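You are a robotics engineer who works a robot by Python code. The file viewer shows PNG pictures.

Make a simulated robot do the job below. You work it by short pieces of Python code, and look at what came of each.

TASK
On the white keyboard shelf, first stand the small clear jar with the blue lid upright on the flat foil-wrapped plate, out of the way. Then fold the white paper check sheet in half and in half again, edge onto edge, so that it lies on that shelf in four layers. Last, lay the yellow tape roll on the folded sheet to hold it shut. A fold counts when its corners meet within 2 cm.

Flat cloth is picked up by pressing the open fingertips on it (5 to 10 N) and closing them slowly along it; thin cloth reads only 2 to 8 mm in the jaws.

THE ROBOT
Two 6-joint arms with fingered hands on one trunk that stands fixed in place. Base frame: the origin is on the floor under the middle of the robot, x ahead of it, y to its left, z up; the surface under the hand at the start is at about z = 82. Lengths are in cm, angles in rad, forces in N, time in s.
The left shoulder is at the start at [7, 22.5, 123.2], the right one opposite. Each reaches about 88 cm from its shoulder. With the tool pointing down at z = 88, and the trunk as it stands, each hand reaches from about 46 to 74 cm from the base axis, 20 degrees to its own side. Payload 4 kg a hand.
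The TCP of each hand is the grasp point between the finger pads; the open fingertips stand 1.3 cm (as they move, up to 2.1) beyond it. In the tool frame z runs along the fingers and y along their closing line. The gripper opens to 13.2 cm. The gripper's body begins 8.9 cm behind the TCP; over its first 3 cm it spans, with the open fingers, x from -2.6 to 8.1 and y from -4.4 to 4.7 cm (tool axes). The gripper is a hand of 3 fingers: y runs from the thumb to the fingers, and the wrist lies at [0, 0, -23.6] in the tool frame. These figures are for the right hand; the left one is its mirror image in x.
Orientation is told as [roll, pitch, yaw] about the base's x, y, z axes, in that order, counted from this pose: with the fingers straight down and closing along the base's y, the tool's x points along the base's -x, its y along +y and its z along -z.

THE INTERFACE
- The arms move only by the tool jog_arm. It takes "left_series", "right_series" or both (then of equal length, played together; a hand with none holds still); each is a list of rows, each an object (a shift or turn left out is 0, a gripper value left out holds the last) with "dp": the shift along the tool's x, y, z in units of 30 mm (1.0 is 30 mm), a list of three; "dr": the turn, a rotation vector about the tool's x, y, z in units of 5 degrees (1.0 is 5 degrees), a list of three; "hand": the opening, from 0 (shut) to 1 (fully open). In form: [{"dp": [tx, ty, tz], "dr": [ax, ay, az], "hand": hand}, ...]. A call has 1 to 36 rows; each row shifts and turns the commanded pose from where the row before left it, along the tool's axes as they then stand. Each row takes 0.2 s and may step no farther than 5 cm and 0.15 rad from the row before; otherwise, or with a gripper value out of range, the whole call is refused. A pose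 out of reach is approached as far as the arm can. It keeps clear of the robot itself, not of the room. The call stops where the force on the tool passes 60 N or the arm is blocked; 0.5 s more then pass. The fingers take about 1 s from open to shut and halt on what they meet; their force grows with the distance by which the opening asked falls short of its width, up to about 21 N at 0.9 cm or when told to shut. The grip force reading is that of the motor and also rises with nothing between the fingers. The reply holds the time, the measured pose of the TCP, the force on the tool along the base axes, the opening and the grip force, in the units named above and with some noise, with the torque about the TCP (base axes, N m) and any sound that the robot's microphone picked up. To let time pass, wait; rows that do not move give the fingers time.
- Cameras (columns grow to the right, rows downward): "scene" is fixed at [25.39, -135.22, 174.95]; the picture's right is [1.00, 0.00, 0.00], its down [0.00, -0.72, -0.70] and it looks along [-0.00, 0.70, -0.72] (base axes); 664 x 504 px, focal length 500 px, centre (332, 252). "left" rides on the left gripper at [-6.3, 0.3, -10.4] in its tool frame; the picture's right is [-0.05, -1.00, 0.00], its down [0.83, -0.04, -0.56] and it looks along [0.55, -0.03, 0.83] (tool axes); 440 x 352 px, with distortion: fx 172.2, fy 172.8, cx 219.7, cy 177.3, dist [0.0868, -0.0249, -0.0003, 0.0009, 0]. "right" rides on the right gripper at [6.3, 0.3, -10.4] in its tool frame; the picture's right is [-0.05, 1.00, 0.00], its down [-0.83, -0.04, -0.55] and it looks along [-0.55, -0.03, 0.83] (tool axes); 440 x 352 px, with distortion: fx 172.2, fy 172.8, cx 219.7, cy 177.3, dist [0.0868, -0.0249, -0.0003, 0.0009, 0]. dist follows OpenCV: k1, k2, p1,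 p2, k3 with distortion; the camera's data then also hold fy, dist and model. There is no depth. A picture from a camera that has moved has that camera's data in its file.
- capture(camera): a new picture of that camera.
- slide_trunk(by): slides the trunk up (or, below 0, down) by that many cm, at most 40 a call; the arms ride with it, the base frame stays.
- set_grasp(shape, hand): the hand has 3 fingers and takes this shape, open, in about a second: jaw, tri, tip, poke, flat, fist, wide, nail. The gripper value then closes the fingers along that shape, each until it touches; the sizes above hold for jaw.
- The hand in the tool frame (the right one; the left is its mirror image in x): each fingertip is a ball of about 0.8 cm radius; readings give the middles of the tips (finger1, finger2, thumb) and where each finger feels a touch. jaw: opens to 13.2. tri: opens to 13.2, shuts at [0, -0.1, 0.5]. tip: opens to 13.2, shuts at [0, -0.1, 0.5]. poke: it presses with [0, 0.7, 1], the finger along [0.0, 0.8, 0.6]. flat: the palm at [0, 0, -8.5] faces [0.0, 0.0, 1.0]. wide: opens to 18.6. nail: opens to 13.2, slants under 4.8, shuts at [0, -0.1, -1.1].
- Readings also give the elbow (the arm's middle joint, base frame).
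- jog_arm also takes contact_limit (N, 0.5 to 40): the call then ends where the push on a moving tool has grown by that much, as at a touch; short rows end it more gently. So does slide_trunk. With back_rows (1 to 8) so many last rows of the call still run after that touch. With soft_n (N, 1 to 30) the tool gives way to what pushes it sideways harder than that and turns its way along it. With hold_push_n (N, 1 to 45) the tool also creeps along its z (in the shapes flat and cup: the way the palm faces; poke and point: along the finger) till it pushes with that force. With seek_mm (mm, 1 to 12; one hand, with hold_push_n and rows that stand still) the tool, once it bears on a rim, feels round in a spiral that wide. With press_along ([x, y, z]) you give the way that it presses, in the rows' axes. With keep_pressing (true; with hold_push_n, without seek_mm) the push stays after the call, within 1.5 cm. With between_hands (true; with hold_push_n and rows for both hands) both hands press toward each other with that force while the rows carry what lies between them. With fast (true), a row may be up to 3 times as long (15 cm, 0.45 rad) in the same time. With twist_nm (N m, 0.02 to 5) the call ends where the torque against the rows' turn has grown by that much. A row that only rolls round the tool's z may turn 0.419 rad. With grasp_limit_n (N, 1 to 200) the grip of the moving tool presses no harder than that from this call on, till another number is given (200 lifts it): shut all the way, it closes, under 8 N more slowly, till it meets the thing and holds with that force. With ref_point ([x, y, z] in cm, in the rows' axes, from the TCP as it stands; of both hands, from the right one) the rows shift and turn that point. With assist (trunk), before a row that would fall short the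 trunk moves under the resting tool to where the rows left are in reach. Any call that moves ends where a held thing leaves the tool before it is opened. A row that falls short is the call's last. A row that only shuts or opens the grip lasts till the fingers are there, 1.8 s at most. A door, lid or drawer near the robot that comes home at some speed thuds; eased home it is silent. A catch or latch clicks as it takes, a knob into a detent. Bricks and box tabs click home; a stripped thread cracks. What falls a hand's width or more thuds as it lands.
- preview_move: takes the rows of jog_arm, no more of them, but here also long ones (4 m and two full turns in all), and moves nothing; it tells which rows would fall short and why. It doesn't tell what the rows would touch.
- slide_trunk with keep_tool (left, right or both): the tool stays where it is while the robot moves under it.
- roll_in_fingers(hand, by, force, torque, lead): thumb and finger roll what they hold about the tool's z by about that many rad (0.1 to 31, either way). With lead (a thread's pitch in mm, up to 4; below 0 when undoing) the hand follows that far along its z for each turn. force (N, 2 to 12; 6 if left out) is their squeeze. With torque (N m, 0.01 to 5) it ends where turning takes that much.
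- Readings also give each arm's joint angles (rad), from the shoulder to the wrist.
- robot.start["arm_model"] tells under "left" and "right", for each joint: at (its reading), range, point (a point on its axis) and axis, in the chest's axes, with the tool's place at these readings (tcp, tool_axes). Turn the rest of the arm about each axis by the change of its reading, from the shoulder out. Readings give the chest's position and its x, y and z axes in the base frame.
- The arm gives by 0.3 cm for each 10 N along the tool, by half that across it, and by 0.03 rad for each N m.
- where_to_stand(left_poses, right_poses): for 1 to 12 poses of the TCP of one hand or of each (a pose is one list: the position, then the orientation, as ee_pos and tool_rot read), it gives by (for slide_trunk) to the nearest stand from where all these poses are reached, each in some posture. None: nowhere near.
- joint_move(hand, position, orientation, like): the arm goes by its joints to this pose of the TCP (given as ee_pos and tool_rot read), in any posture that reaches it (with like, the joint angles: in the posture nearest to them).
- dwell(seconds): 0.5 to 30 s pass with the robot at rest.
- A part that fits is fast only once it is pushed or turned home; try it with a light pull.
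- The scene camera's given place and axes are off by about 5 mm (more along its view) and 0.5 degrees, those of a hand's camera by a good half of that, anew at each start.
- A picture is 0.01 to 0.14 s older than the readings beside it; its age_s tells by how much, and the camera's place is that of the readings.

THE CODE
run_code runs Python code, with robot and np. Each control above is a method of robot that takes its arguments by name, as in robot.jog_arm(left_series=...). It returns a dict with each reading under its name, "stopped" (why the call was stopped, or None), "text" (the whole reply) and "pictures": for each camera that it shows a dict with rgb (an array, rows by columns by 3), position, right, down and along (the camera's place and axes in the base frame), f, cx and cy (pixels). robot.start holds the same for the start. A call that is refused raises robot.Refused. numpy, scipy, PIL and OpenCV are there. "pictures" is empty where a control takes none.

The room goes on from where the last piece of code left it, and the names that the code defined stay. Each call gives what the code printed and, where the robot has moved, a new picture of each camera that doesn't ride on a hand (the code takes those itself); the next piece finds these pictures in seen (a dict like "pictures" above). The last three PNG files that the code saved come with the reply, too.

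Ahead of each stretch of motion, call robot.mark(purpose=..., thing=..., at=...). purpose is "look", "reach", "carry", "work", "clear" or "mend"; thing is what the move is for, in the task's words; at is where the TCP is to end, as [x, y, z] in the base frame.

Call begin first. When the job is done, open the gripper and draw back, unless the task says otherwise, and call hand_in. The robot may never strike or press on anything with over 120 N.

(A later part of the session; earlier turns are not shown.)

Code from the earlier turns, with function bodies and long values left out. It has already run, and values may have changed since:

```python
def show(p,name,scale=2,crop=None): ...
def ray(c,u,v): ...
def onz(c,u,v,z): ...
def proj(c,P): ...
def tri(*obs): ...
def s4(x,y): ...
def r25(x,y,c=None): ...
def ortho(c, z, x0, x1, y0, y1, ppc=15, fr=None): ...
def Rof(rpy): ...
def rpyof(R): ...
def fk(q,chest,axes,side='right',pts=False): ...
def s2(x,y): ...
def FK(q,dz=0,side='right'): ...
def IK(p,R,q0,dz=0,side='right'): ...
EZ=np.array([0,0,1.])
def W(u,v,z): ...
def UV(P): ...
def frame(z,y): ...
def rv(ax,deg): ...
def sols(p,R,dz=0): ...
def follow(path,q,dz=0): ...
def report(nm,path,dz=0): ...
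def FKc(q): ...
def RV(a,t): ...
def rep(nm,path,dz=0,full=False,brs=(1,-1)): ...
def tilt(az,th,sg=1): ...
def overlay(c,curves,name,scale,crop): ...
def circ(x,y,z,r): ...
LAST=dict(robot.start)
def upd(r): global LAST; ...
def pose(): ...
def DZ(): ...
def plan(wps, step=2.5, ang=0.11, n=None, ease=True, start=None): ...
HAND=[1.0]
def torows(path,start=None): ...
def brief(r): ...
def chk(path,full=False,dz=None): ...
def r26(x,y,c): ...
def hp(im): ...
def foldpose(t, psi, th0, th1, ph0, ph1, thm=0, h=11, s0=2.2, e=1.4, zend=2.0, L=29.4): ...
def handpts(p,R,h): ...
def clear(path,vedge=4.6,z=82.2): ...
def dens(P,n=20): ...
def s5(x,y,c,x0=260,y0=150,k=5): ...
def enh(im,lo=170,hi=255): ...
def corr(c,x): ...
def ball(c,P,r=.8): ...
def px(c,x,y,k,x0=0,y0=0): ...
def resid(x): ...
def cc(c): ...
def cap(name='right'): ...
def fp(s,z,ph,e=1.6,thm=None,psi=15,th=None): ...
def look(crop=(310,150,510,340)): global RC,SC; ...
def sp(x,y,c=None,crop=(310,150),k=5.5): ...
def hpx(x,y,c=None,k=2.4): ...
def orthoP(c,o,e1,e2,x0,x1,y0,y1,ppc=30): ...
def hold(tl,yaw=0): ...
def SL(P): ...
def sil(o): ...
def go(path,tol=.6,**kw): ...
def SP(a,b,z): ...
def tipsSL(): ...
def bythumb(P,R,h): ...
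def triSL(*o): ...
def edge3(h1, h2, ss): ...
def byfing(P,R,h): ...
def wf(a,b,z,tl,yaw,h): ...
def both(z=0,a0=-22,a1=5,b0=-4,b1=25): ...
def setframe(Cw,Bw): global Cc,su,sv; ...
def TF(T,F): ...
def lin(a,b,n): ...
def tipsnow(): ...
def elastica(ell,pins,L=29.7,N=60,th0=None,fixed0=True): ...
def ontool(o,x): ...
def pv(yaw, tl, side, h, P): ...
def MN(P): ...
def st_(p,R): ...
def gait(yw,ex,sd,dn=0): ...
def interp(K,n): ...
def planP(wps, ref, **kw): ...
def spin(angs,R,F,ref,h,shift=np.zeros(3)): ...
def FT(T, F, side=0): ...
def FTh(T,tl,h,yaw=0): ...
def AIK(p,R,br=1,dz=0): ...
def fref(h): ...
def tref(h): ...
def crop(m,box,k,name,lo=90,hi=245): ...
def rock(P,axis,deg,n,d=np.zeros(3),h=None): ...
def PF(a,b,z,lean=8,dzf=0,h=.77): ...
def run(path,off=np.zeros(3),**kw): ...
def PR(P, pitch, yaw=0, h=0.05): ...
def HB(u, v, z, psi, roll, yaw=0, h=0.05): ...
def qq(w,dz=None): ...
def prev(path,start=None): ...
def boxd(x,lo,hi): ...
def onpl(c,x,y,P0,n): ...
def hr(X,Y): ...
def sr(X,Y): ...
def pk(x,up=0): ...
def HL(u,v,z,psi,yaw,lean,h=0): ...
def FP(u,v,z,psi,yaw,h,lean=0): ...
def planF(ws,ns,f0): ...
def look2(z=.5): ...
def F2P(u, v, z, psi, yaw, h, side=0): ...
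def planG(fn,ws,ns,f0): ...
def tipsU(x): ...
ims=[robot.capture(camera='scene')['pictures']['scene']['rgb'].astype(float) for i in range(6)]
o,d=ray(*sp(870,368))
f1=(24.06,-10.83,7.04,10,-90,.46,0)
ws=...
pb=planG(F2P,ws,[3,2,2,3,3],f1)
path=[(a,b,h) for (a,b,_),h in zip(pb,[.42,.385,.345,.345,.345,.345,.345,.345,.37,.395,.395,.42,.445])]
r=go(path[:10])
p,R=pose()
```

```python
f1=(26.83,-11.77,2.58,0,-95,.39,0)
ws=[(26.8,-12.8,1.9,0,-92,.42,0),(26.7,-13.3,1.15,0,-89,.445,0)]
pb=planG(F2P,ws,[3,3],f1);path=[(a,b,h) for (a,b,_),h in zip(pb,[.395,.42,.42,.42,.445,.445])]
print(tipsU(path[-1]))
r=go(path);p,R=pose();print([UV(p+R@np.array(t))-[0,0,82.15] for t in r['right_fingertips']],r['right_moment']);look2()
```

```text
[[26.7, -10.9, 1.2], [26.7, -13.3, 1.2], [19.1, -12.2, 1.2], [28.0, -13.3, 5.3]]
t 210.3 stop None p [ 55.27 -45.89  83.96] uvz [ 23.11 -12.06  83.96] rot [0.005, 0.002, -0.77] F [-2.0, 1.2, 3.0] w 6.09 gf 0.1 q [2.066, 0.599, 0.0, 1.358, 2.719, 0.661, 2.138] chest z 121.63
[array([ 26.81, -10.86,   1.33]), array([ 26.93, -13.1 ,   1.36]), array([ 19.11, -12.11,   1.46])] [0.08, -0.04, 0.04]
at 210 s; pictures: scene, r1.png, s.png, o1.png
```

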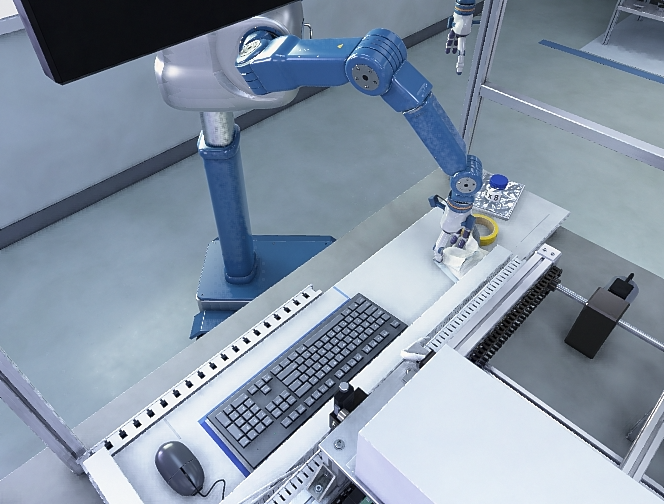

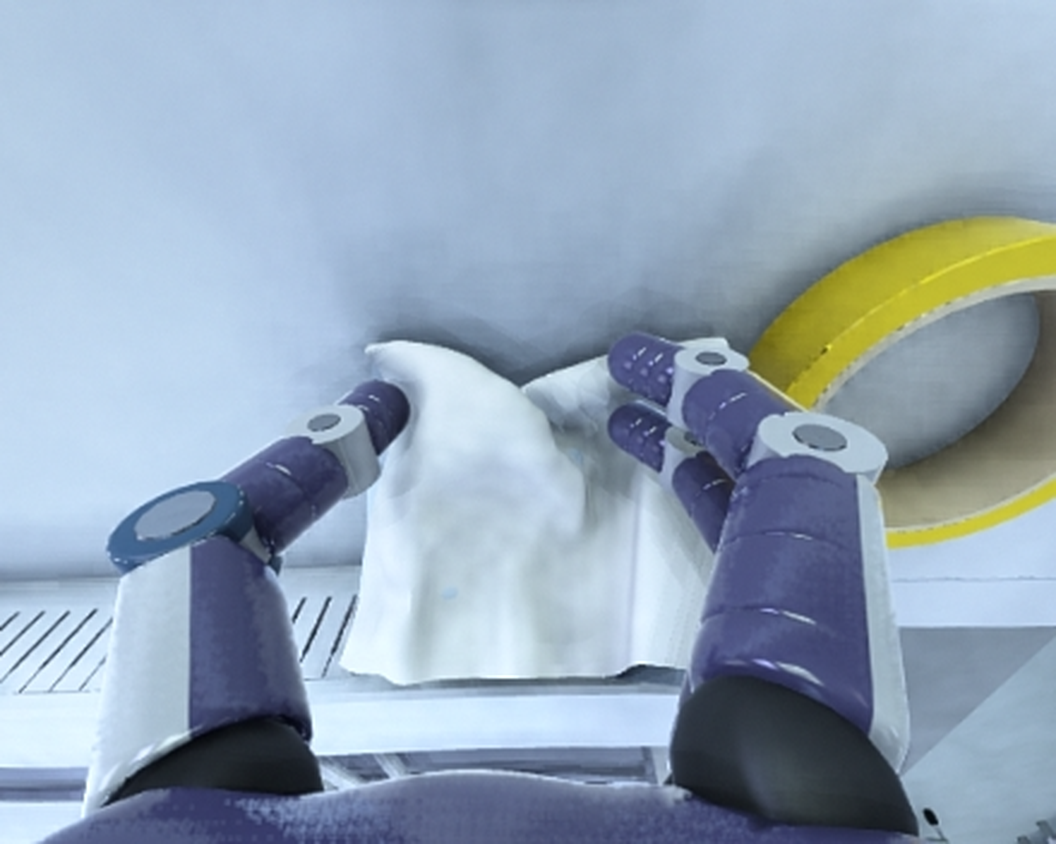

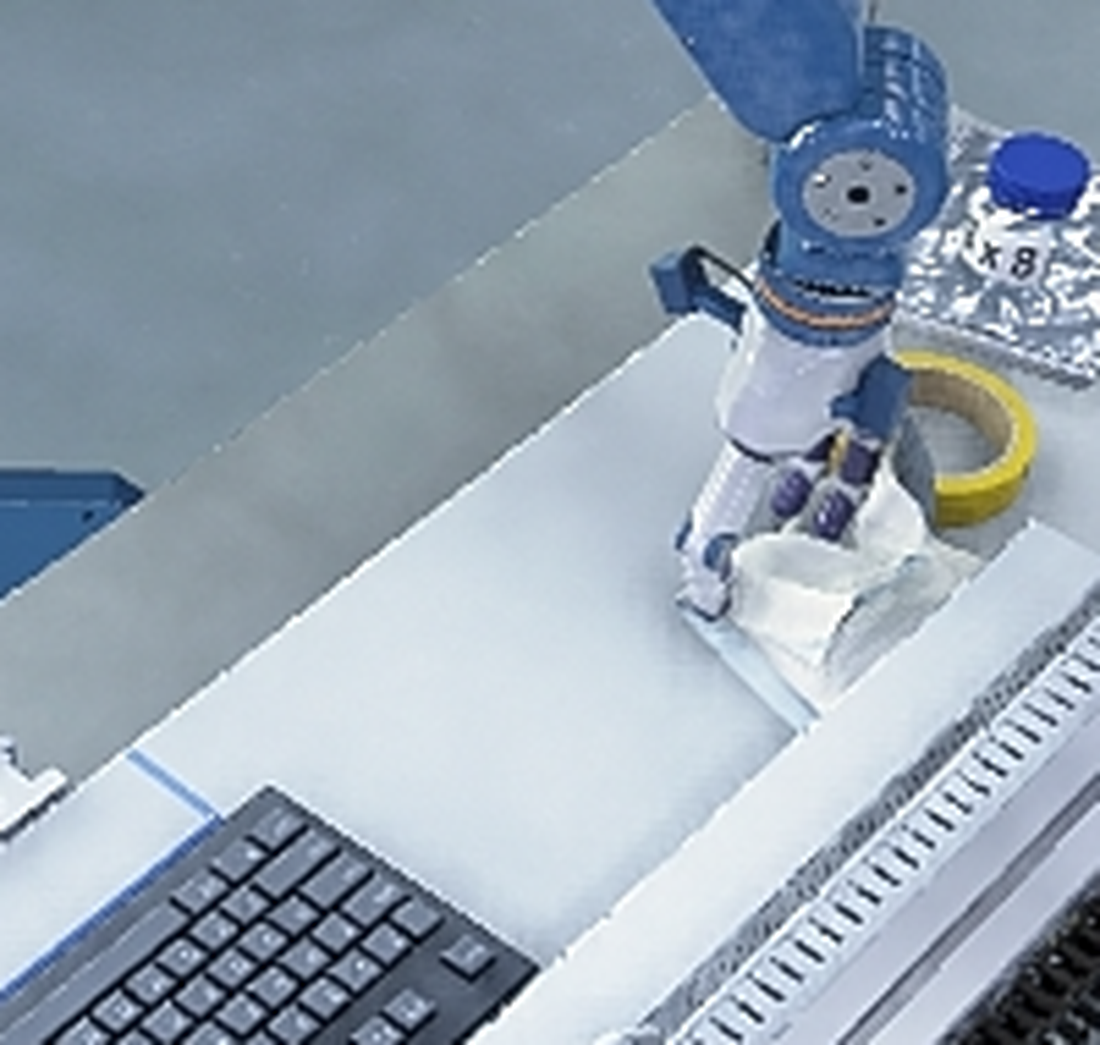

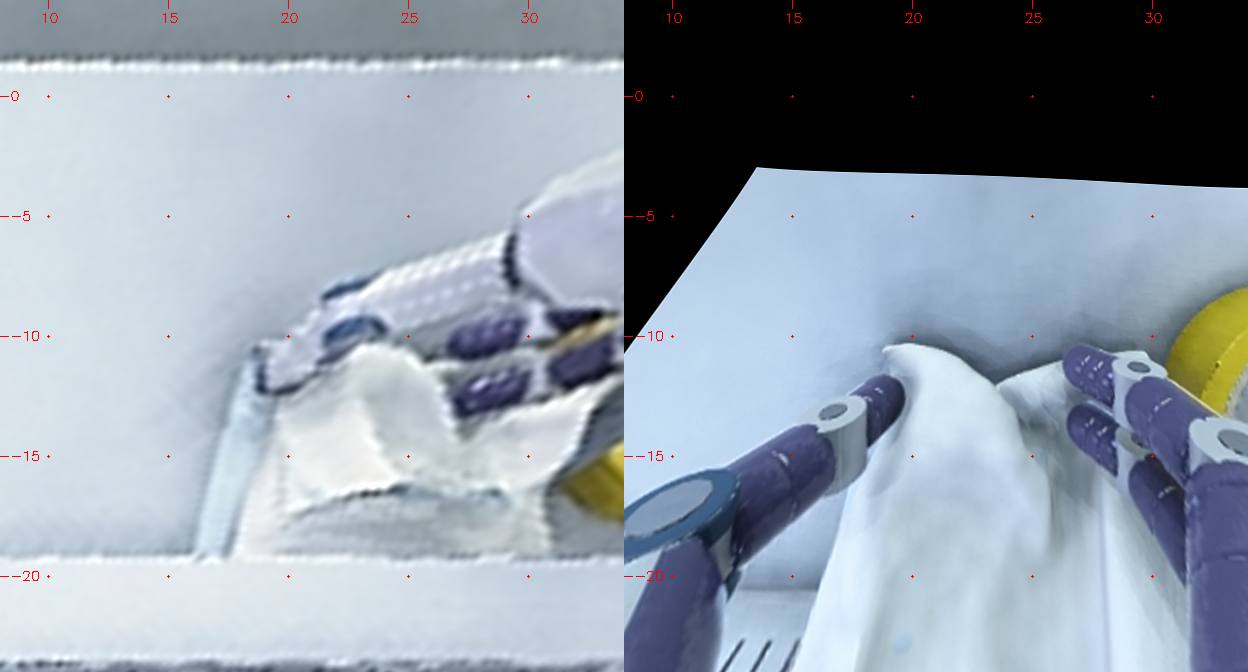

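```python
f1=(26.9,-13.2,1.36,0,-89,.445,0)
p0=F2P(*f1);p,R=pose();dp=p-p0[0]
ws=[(26.9,-13.2,1.2,0,-89,.445,0),(26.5,-13.2,1.2,0,-89.5,.69,0)]
A=[ws[0]]*3+[tuple(np.array(ws[0])+(np.array(ws[1])-np.array(ws[0]))*k/8) for k in range(1,9)]
path=[F2P(*a) for a in A];path=[(a+dp,b,h) for a,b,h in path];chk(path)
r=go(path,tol=1.0,hold_push_n=12);p,R=pose();print([UV(p+R@np.array(t))-[0,0,82.15] for t in r['right_fingertips']],r['right_moment']);look2()
```

```text
rows 11 margin 0.16@0 top elbow uvz [ 10.13   6.19 131.18] end q [2.09 0.66 1.4  2.63 0.65 2.17]
t 213.1 stop None p [ 54.07 -47.24  83.31] uvz [ 21.31 -12.17  83.31] rot [0.008, -0.005, -0.771] F [-0.8, 0.9, 12.3] w 9.86 gf 0.0 q [2.072, 0.649, 0.0, 1.381, 2.663, 0.635, 2.143] chest z 121.61
[array([ 27.13, -10.93,   0.78]), array([ 27.22, -13.3 ,   0.67]), array([ 15.58, -12.27,   0.77])] [0.23, -0.23, 0.15]
at 213 s; pictures: scene, r1.png, s.png, o1.png
```

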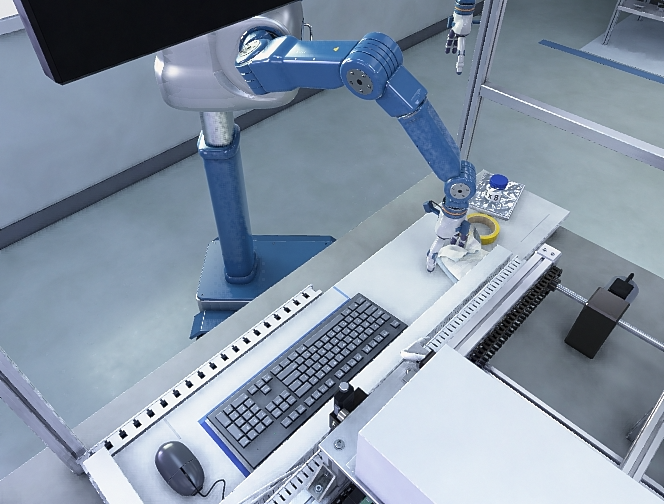

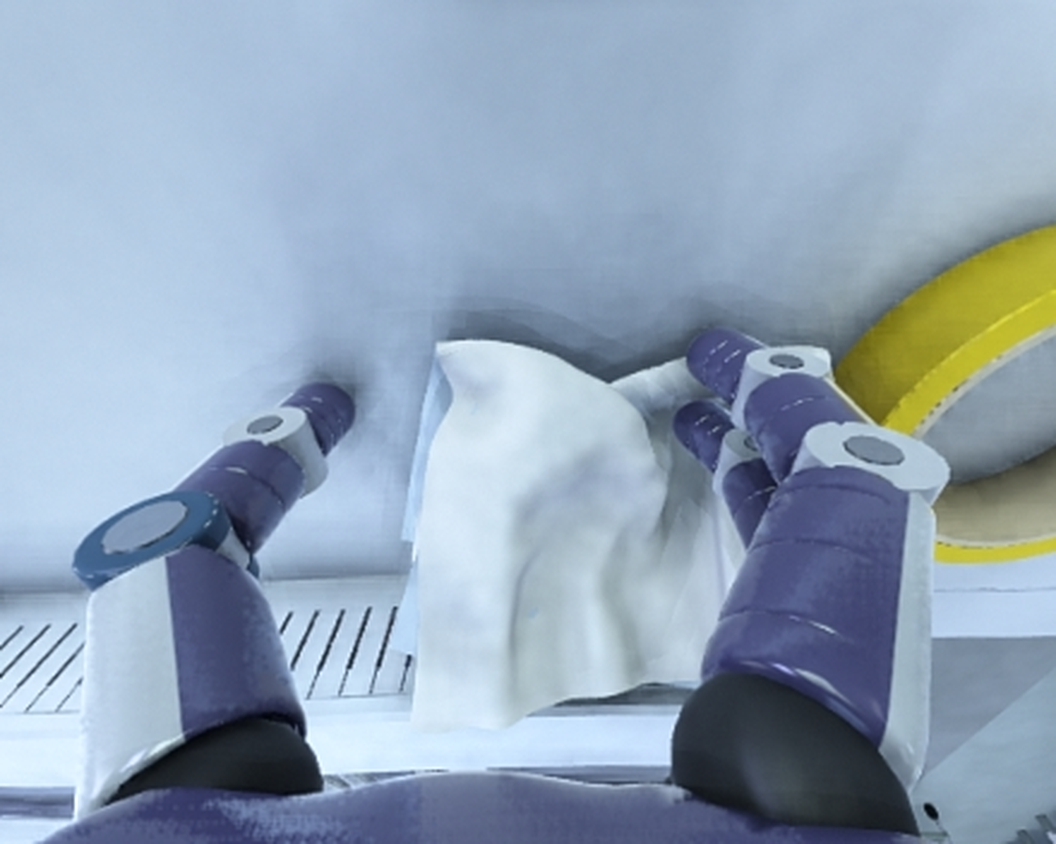

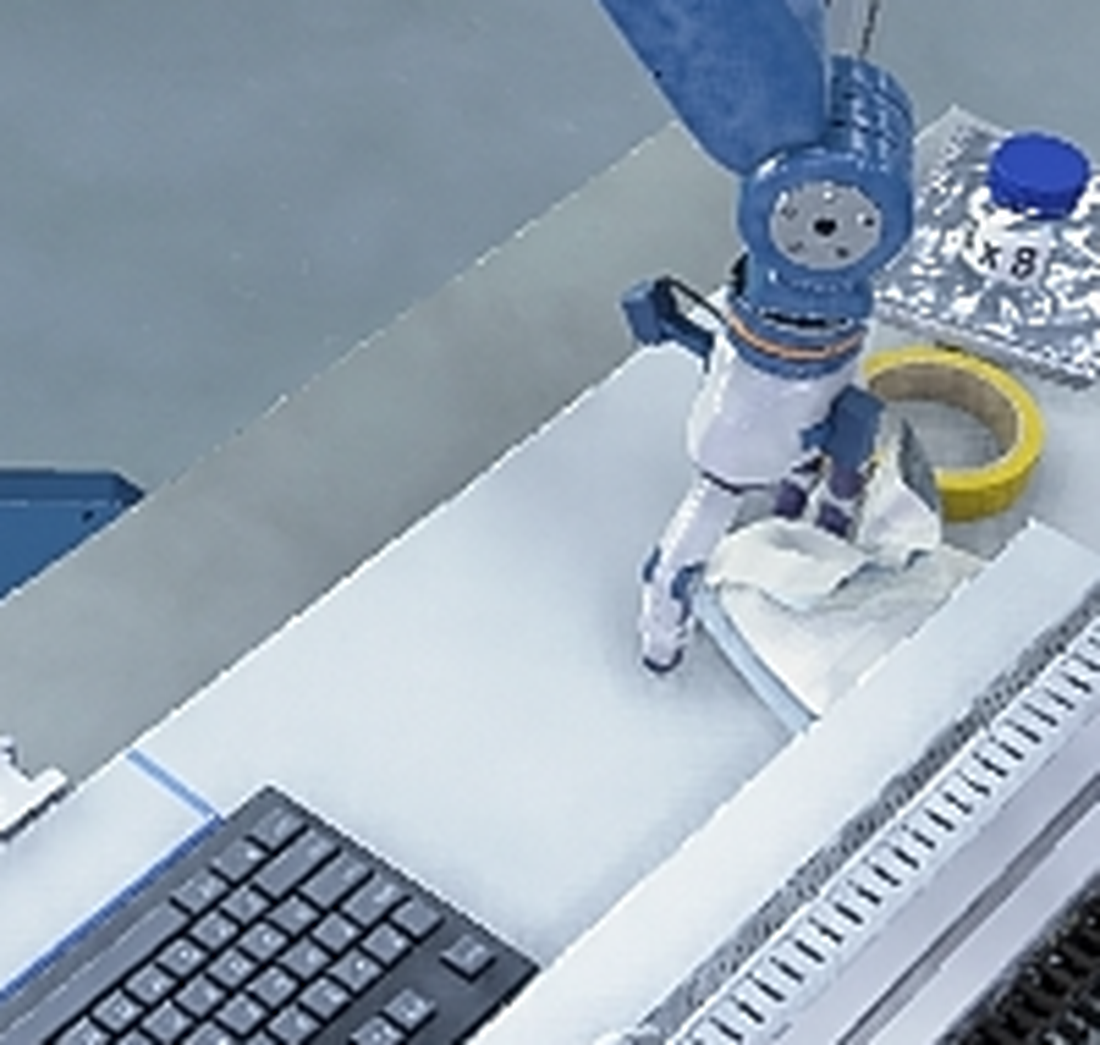

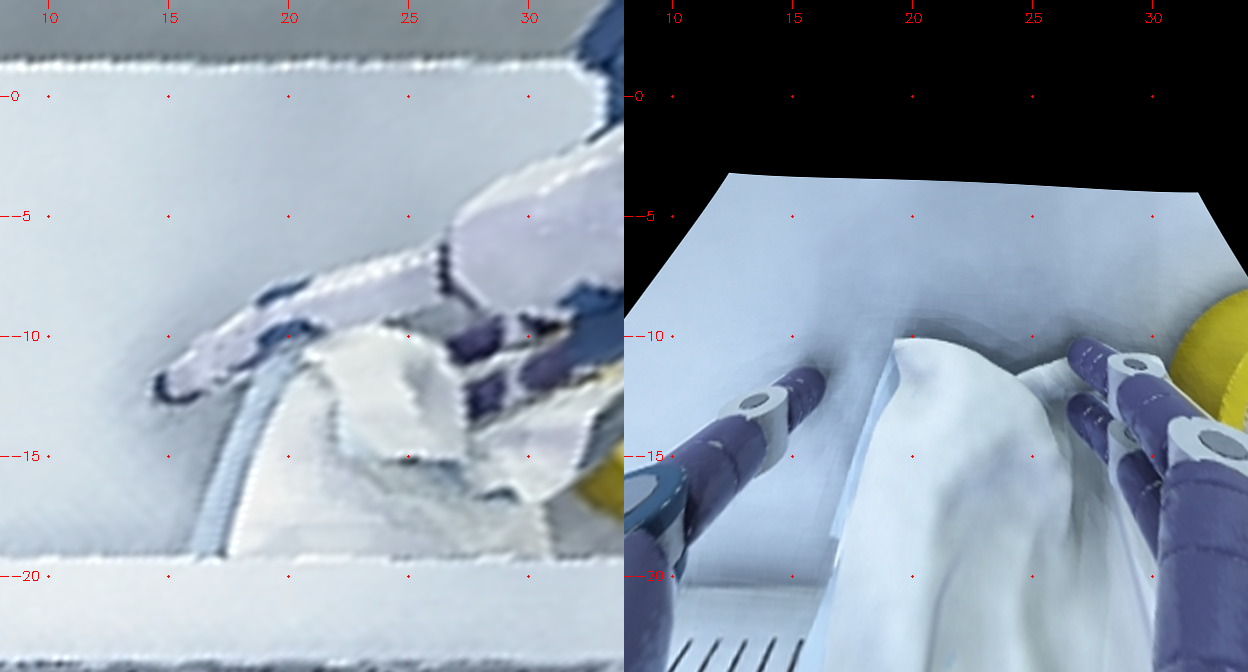

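```python
f1=(27.22,-13.3,.67,0,-89,.735,0)
p0=F2P(*f1);p,R=pose();dp=p-p0[0];print(dp)
path=planG(F2P,[(26.8,-13.2,.8,3,-89,.735,0),(23.0,-13.0,.8,3,-89,.735,0)],[2,5],f1);path=[(a+dp,b,HAND[0]) for a,b,h in path];chk(path)
robot.mark(purpose='mend',thing='white paper check sheet',at=list(np.round(path[-1][0],1)))
r=go(path,tol=1.0,off=-.3*EZ,hold_push_n=5);p,R=pose();print([UV(p+R@np.array(t))-[0,0,82.15] for t in r['right_fingertips']]);look2()
```

```text
[-0.18 -0.17 -0.03]
rows 7 margin 0.24@0 top elbow uvz [  8.38   6.1  131.23] end q [2.13 0.74 1.44 2.45 0.68 2.25]
t 215.4 stop None p [ 50.84 -50.05  83.84] uvz [ 17.03 -11.87  83.84] rot [-0.054, -0.001, -0.772] F [0.4, -0.1, 3.3] w 9.03 gf 0.1 q [2.136, 0.742, 0.0, 1.44, 2.452, 0.682, 2.25] chest z 121.49
[array([ 22.33, -10.59,   0.88]), array([ 22.31, -13.01,   0.93]), array([ 11.63, -11.98,   1.55])]
at 215 s; pictures: scene, r1.png, s.png, o1.png
```

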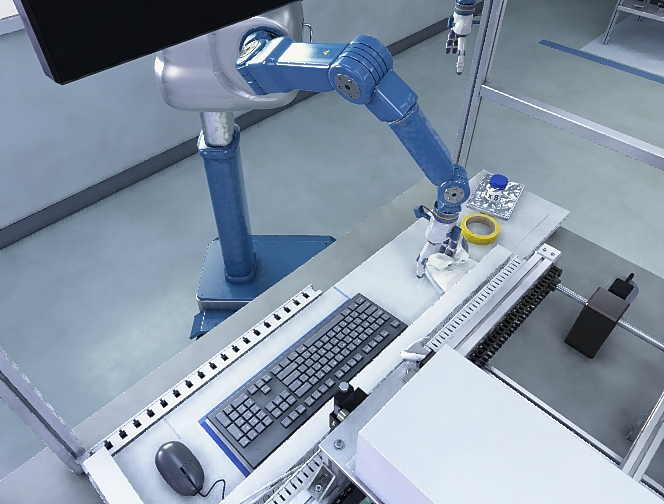

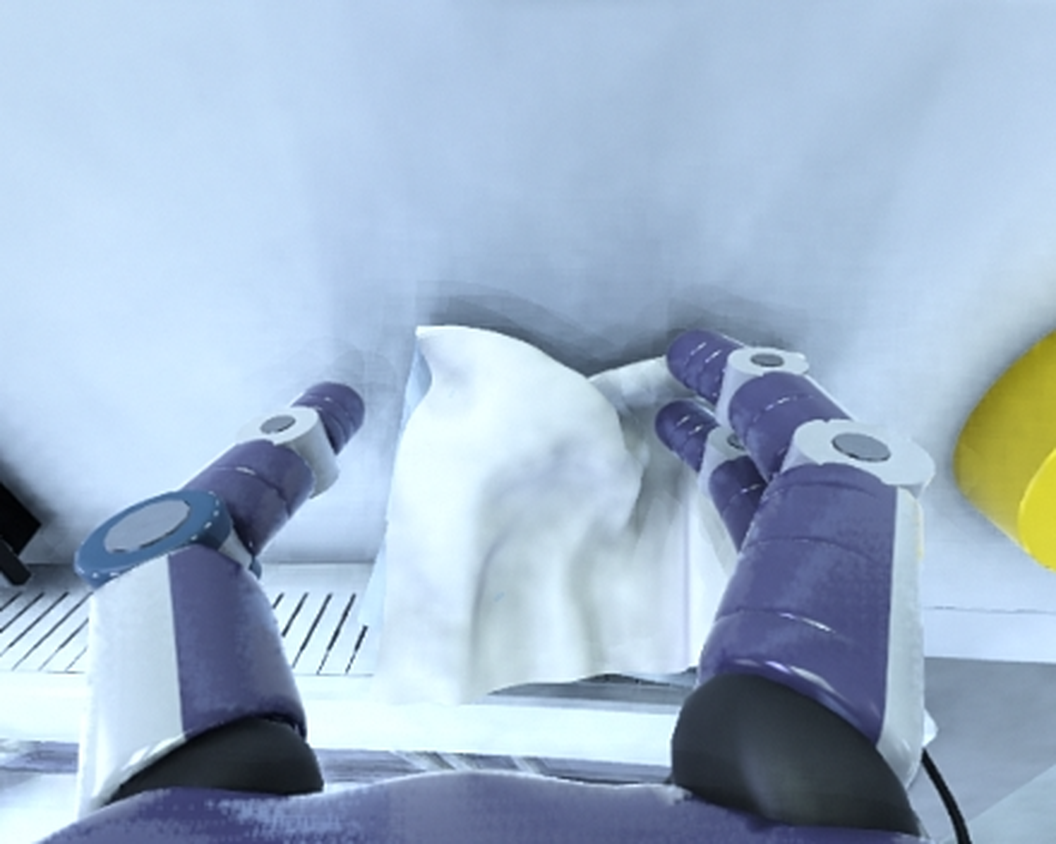

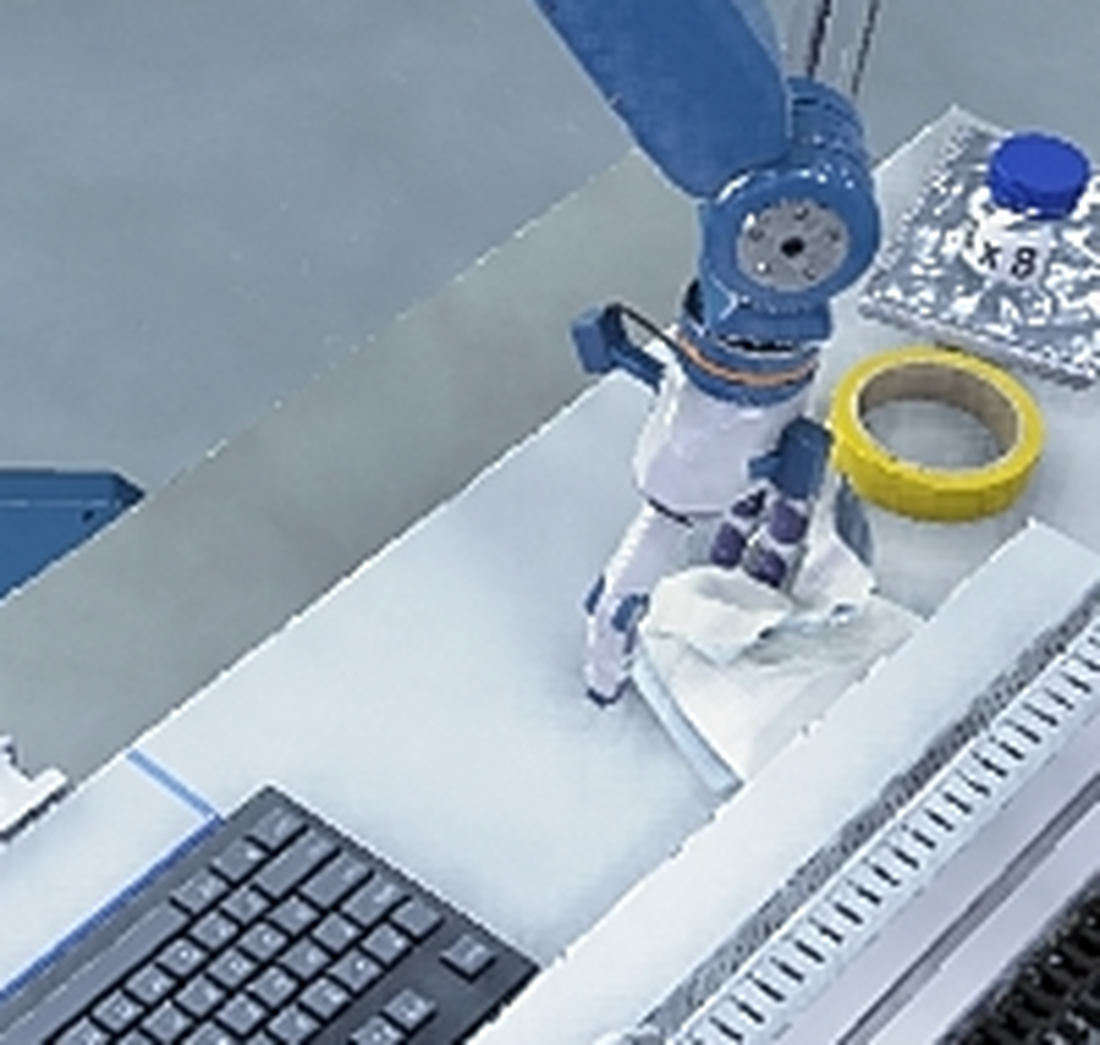

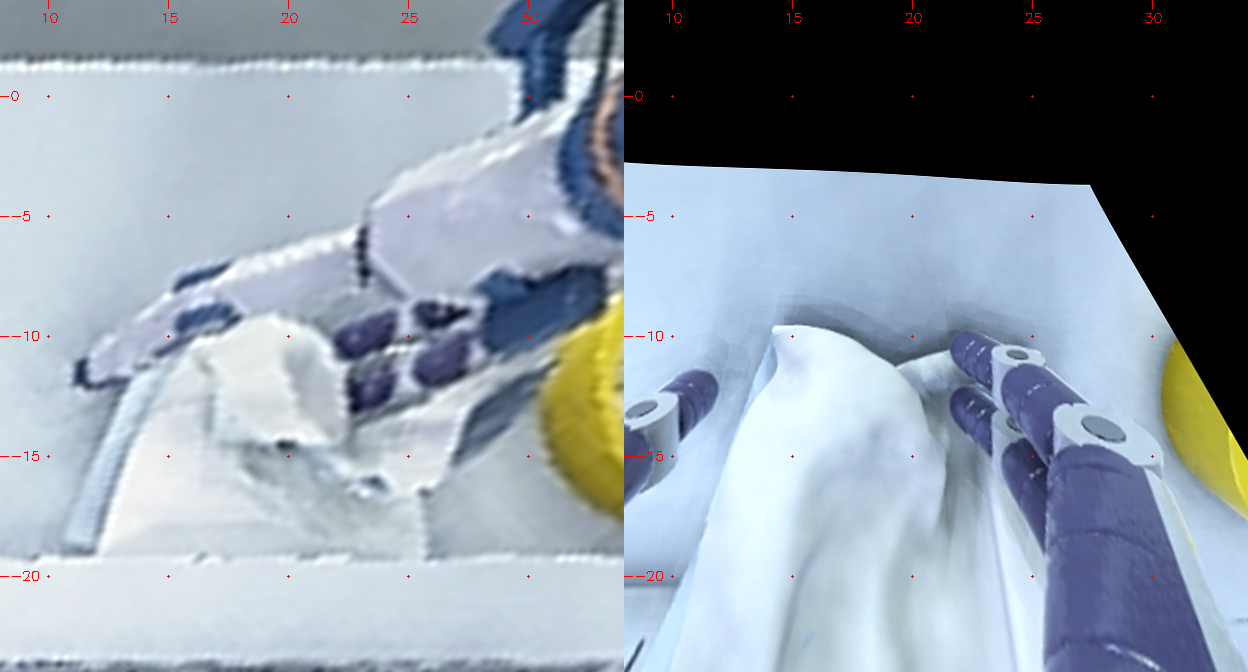

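```python
import inspect
look()
```

```text
at 215 s; pictures: r1.png, s.png
```

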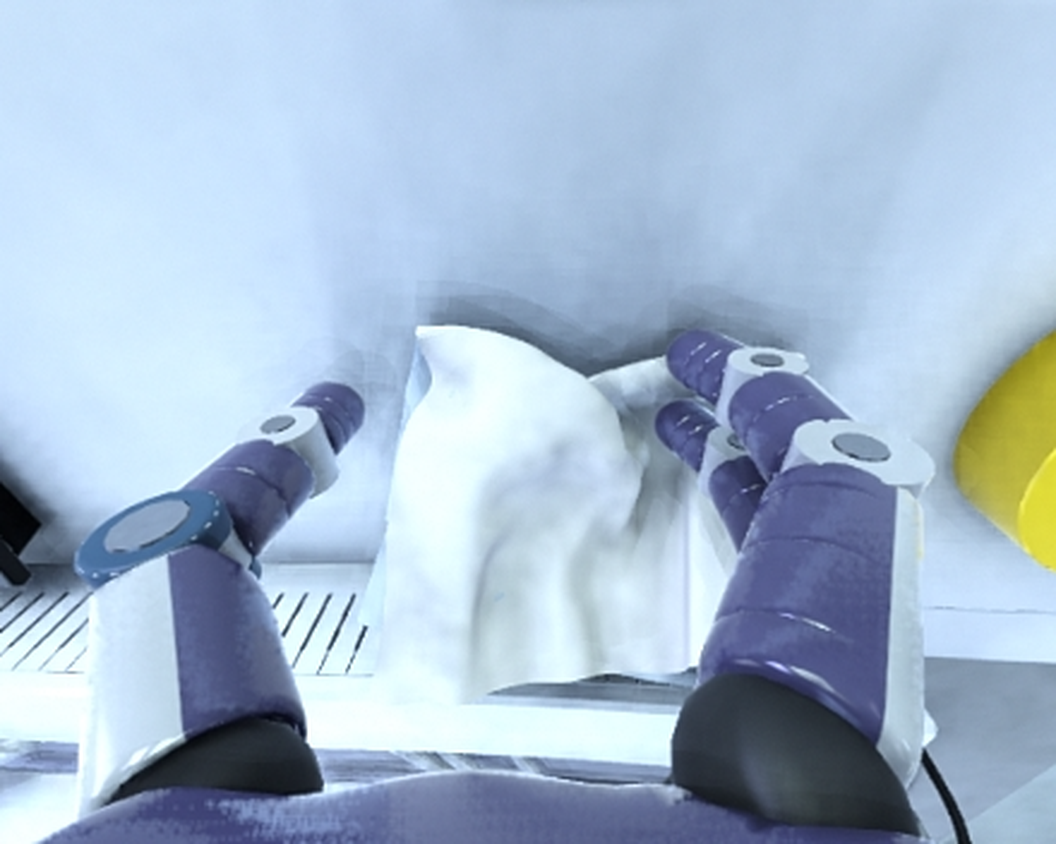

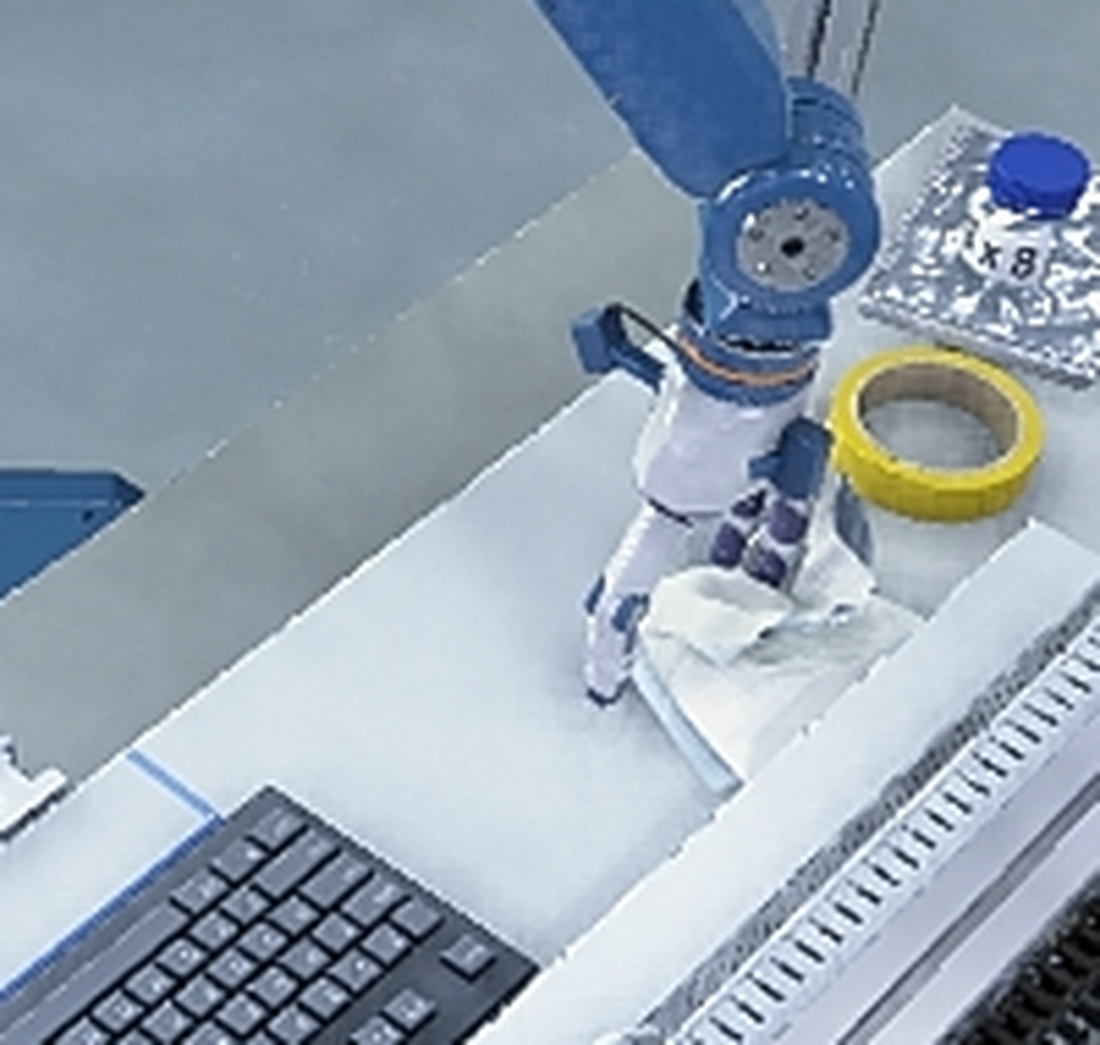

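```python
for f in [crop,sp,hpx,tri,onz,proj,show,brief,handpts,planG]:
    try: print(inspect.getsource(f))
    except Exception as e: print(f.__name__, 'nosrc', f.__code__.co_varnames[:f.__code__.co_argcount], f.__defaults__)
crop(RC,(130,110,330,310),5,'c1.png',120,255)
crop(SC,(410,235,490,305),13,'c2.png',120,255)
print(LAST['text'])
```

```text
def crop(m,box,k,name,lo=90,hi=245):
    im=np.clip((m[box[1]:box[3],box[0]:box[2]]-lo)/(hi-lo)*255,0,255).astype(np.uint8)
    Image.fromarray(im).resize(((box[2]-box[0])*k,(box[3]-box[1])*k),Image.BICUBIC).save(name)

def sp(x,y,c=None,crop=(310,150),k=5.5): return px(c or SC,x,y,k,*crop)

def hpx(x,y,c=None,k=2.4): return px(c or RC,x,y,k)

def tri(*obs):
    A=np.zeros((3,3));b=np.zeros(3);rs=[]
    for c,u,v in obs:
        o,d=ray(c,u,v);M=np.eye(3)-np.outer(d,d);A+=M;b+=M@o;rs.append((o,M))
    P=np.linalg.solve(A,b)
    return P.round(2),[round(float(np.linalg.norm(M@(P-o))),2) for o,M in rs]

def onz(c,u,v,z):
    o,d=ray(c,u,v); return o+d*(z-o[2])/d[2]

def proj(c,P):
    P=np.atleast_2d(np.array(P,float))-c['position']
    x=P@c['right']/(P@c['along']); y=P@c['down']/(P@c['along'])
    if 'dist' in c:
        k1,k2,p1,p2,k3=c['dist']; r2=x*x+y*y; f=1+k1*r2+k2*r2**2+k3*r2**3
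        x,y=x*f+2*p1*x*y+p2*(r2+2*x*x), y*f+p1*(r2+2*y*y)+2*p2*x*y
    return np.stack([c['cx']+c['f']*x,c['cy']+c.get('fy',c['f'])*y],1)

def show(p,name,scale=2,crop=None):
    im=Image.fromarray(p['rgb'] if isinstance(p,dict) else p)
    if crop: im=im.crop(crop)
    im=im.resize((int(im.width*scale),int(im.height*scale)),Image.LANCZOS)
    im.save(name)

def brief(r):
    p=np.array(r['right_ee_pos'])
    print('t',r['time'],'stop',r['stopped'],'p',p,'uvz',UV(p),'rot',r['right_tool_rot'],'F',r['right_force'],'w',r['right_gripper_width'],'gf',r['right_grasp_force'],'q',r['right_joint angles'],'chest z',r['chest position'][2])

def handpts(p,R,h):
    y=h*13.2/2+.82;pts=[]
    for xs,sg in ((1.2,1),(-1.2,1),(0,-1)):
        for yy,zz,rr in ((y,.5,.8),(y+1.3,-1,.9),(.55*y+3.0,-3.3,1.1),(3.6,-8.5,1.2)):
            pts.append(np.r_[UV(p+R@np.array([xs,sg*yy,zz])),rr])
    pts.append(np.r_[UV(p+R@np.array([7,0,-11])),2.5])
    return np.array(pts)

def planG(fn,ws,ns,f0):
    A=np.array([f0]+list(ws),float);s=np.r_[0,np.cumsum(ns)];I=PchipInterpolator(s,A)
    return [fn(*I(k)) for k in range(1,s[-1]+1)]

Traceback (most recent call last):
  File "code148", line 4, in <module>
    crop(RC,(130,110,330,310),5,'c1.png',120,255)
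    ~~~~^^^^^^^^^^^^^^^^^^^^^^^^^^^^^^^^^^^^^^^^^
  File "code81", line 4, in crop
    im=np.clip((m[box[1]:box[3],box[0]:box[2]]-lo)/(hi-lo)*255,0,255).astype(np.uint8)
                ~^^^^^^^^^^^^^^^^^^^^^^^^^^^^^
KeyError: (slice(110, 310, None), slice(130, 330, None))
at 215 s; pictures: none, as the robot has not moved
```

```python
crop(RC['rgb'].astype(float),(130,110,330,310),5,'c1.png',120,255)
crop(SC['rgb'].astype(float),(410,235,490,305),13,'c2.png',120,255)
print(LAST['text'])
```

```text
time: 215.4
left_ee_pos: [65.73, 22.51, 102.23]
left_tool_rot: [0.001, 0.003, -0.002]
left_force: [-0.2, 0.3, 0.1]
left_moment: [-0.02, 0.03, -0.02]
left_gripper_width: 13.22
left_grasp_force: 0.1
left_shape: jaw
left_fingertips: [[-1.16, 7.42, 0.53], [1.18, 7.47, 0.56], [0.04, -7.56, 0.45]]
left_joint angles: [2.244, 0.0, 0.0, 1.162, 0.0, -1.066, 1.571]
left_elbow: [34.01, 22.22, 139.84]
right_ee_pos: [50.84, -50.05, 83.84]
right_tool_rot: [-0.054, -0.001, -0.772]
right_force: [0.4, -0.1, 3.3]
right_moment: [0.09, -0.13, 0.01]
right_gripper_width: 9.03
right_grasp_force: 0.1
right_shape: jaw
right_fingertips: [[1.21, 5.35, 0.52], [-1.21, 5.29, 0.48], [-0.04, -5.39, 0.43]]
right_joint angles: [2.136, 0.742, 0.0, 1.44, 2.452, 0.682, 2.25]
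right_elbow: [28.63, -44.42, 131.67]
right joints allow a turn about the tool's z of: [0.698, -5.061]
trunk travel left (down, up): [-74.9, 9.1]
chest position: [2.27, -0.12, 121.49]
chest axes: [[0.9998, 0.0, -0.0187], [0.0, 1.0, -0.0001], [0.0187, 0.0001, 0.9998]]
at 215 s; pictures: c1.png, c2.png
```

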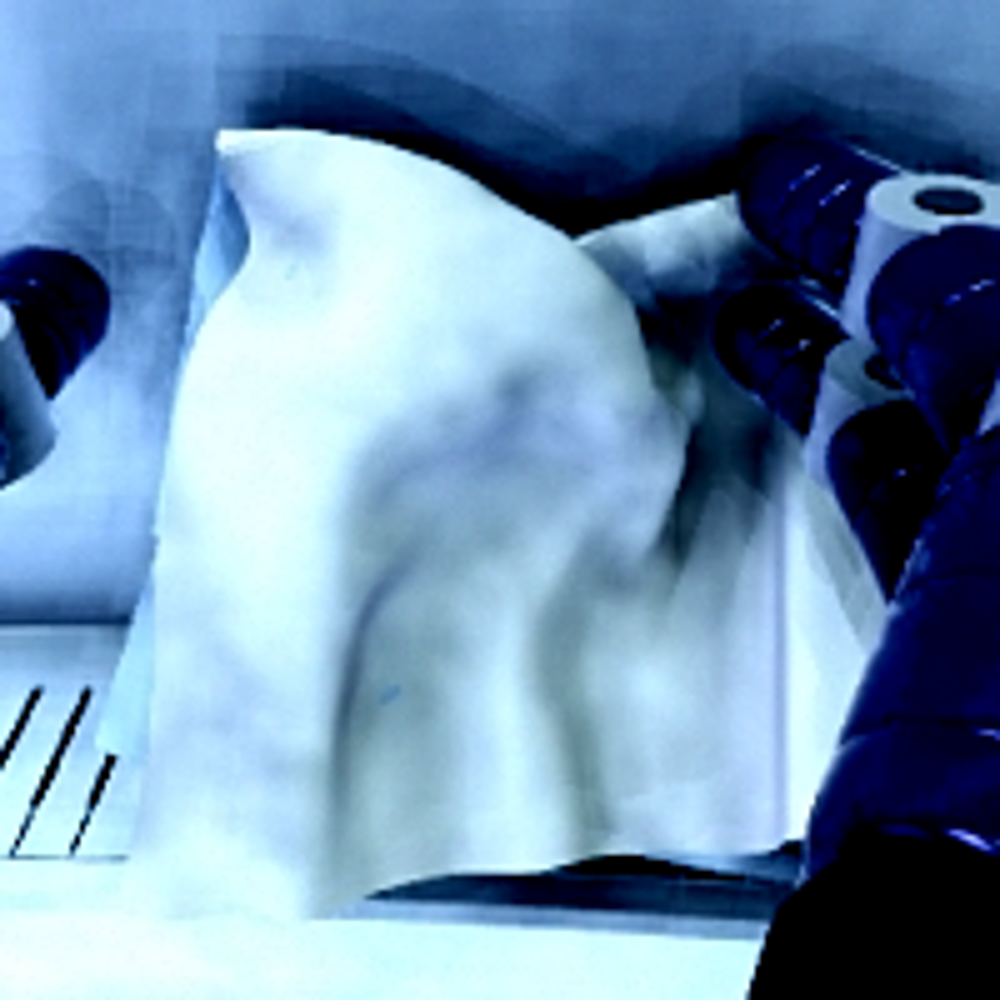

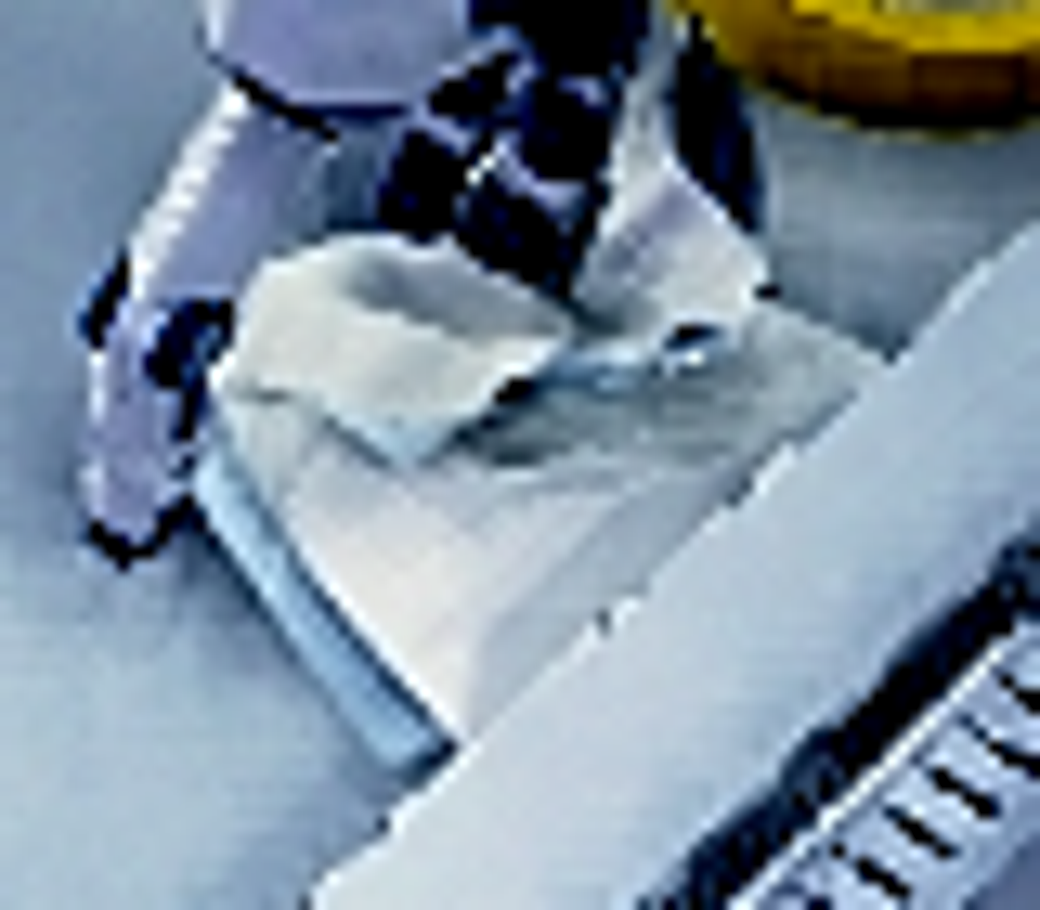

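```python
f0=(22.31,-13.01,.93,3,-89,.69)
print(tipsU(F2P(*f0)),tipsU((*pose(),.69)))
ws=[(22.35,-12.4,2.6,5,-89,.69),(22.45,-11.8,4.2,7,-89,.58),(22.5,-11.7,4.5,8,-89,.41)]
path=planG(F2P,ws,[3,3,3],f0)
path+= [path[-1]]*2
print([tipsU(x)[2] for x in path]);chk(path)
robot.mark(purpose='mend',thing='white paper check sheet',at=path[-1][0].round(1).tolist())
r=go(path,off=np.array([0,0,-.12]),grasp_limit_n=2)
print(tipsU((*pose(),(LAST['right_gripper_width'])/13.2)))
look2(2)
```

```text
[[22.3, -10.6, 0.9], [22.3, -13.0, 0.9], [11.5, -12.0, 1.6], [23.1, -13.0, 5.0]] [[22.3, -10.6, 0.9], [22.4, -13.0, 0.9], [11.5, -11.9, 1.6], [23.2, -13.0, 5.0]]
[[11.5, -11.8, 2.3], [11.5, -11.6, 3.0], [11.6, -11.4, 3.6], [11.8, -11.1, 4.4], [12.5, -10.9, 5.1], [13.1, -10.7, 5.4], [13.8, -10.7, 5.6], [14.6, -10.6, 5.6], [15.4, -10.6, 5.6], [15.4, -10.6, 5.6], [15.4, -10.6, 5.6]]
rows 11 margin 0.45@0 top elbow uvz [  9.13   7.22 134.03] end q [2.22 0.66 1.5  2.39 0.78 2.39]
t 218.1 stop None p [ 51.48 -47.59  87.54] uvz [ 19.23 -10.59  87.54] rot [-0.147, 0.003, -0.775] F [-0.2, 0.3, -0.1] w 5.37 gf 0.0 q [2.208, 0.642, 0.0, 1.492, 2.4, 0.789, 2.388] chest z 121.56
[[22.6, -9.3, 4.4], [22.6, -11.8, 4.4], [15.6, -10.6, 5.5], [24.6, -11.8, 8.2]]
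at 218 s; pictures: scene, r1.png, s.png, o1.png
```

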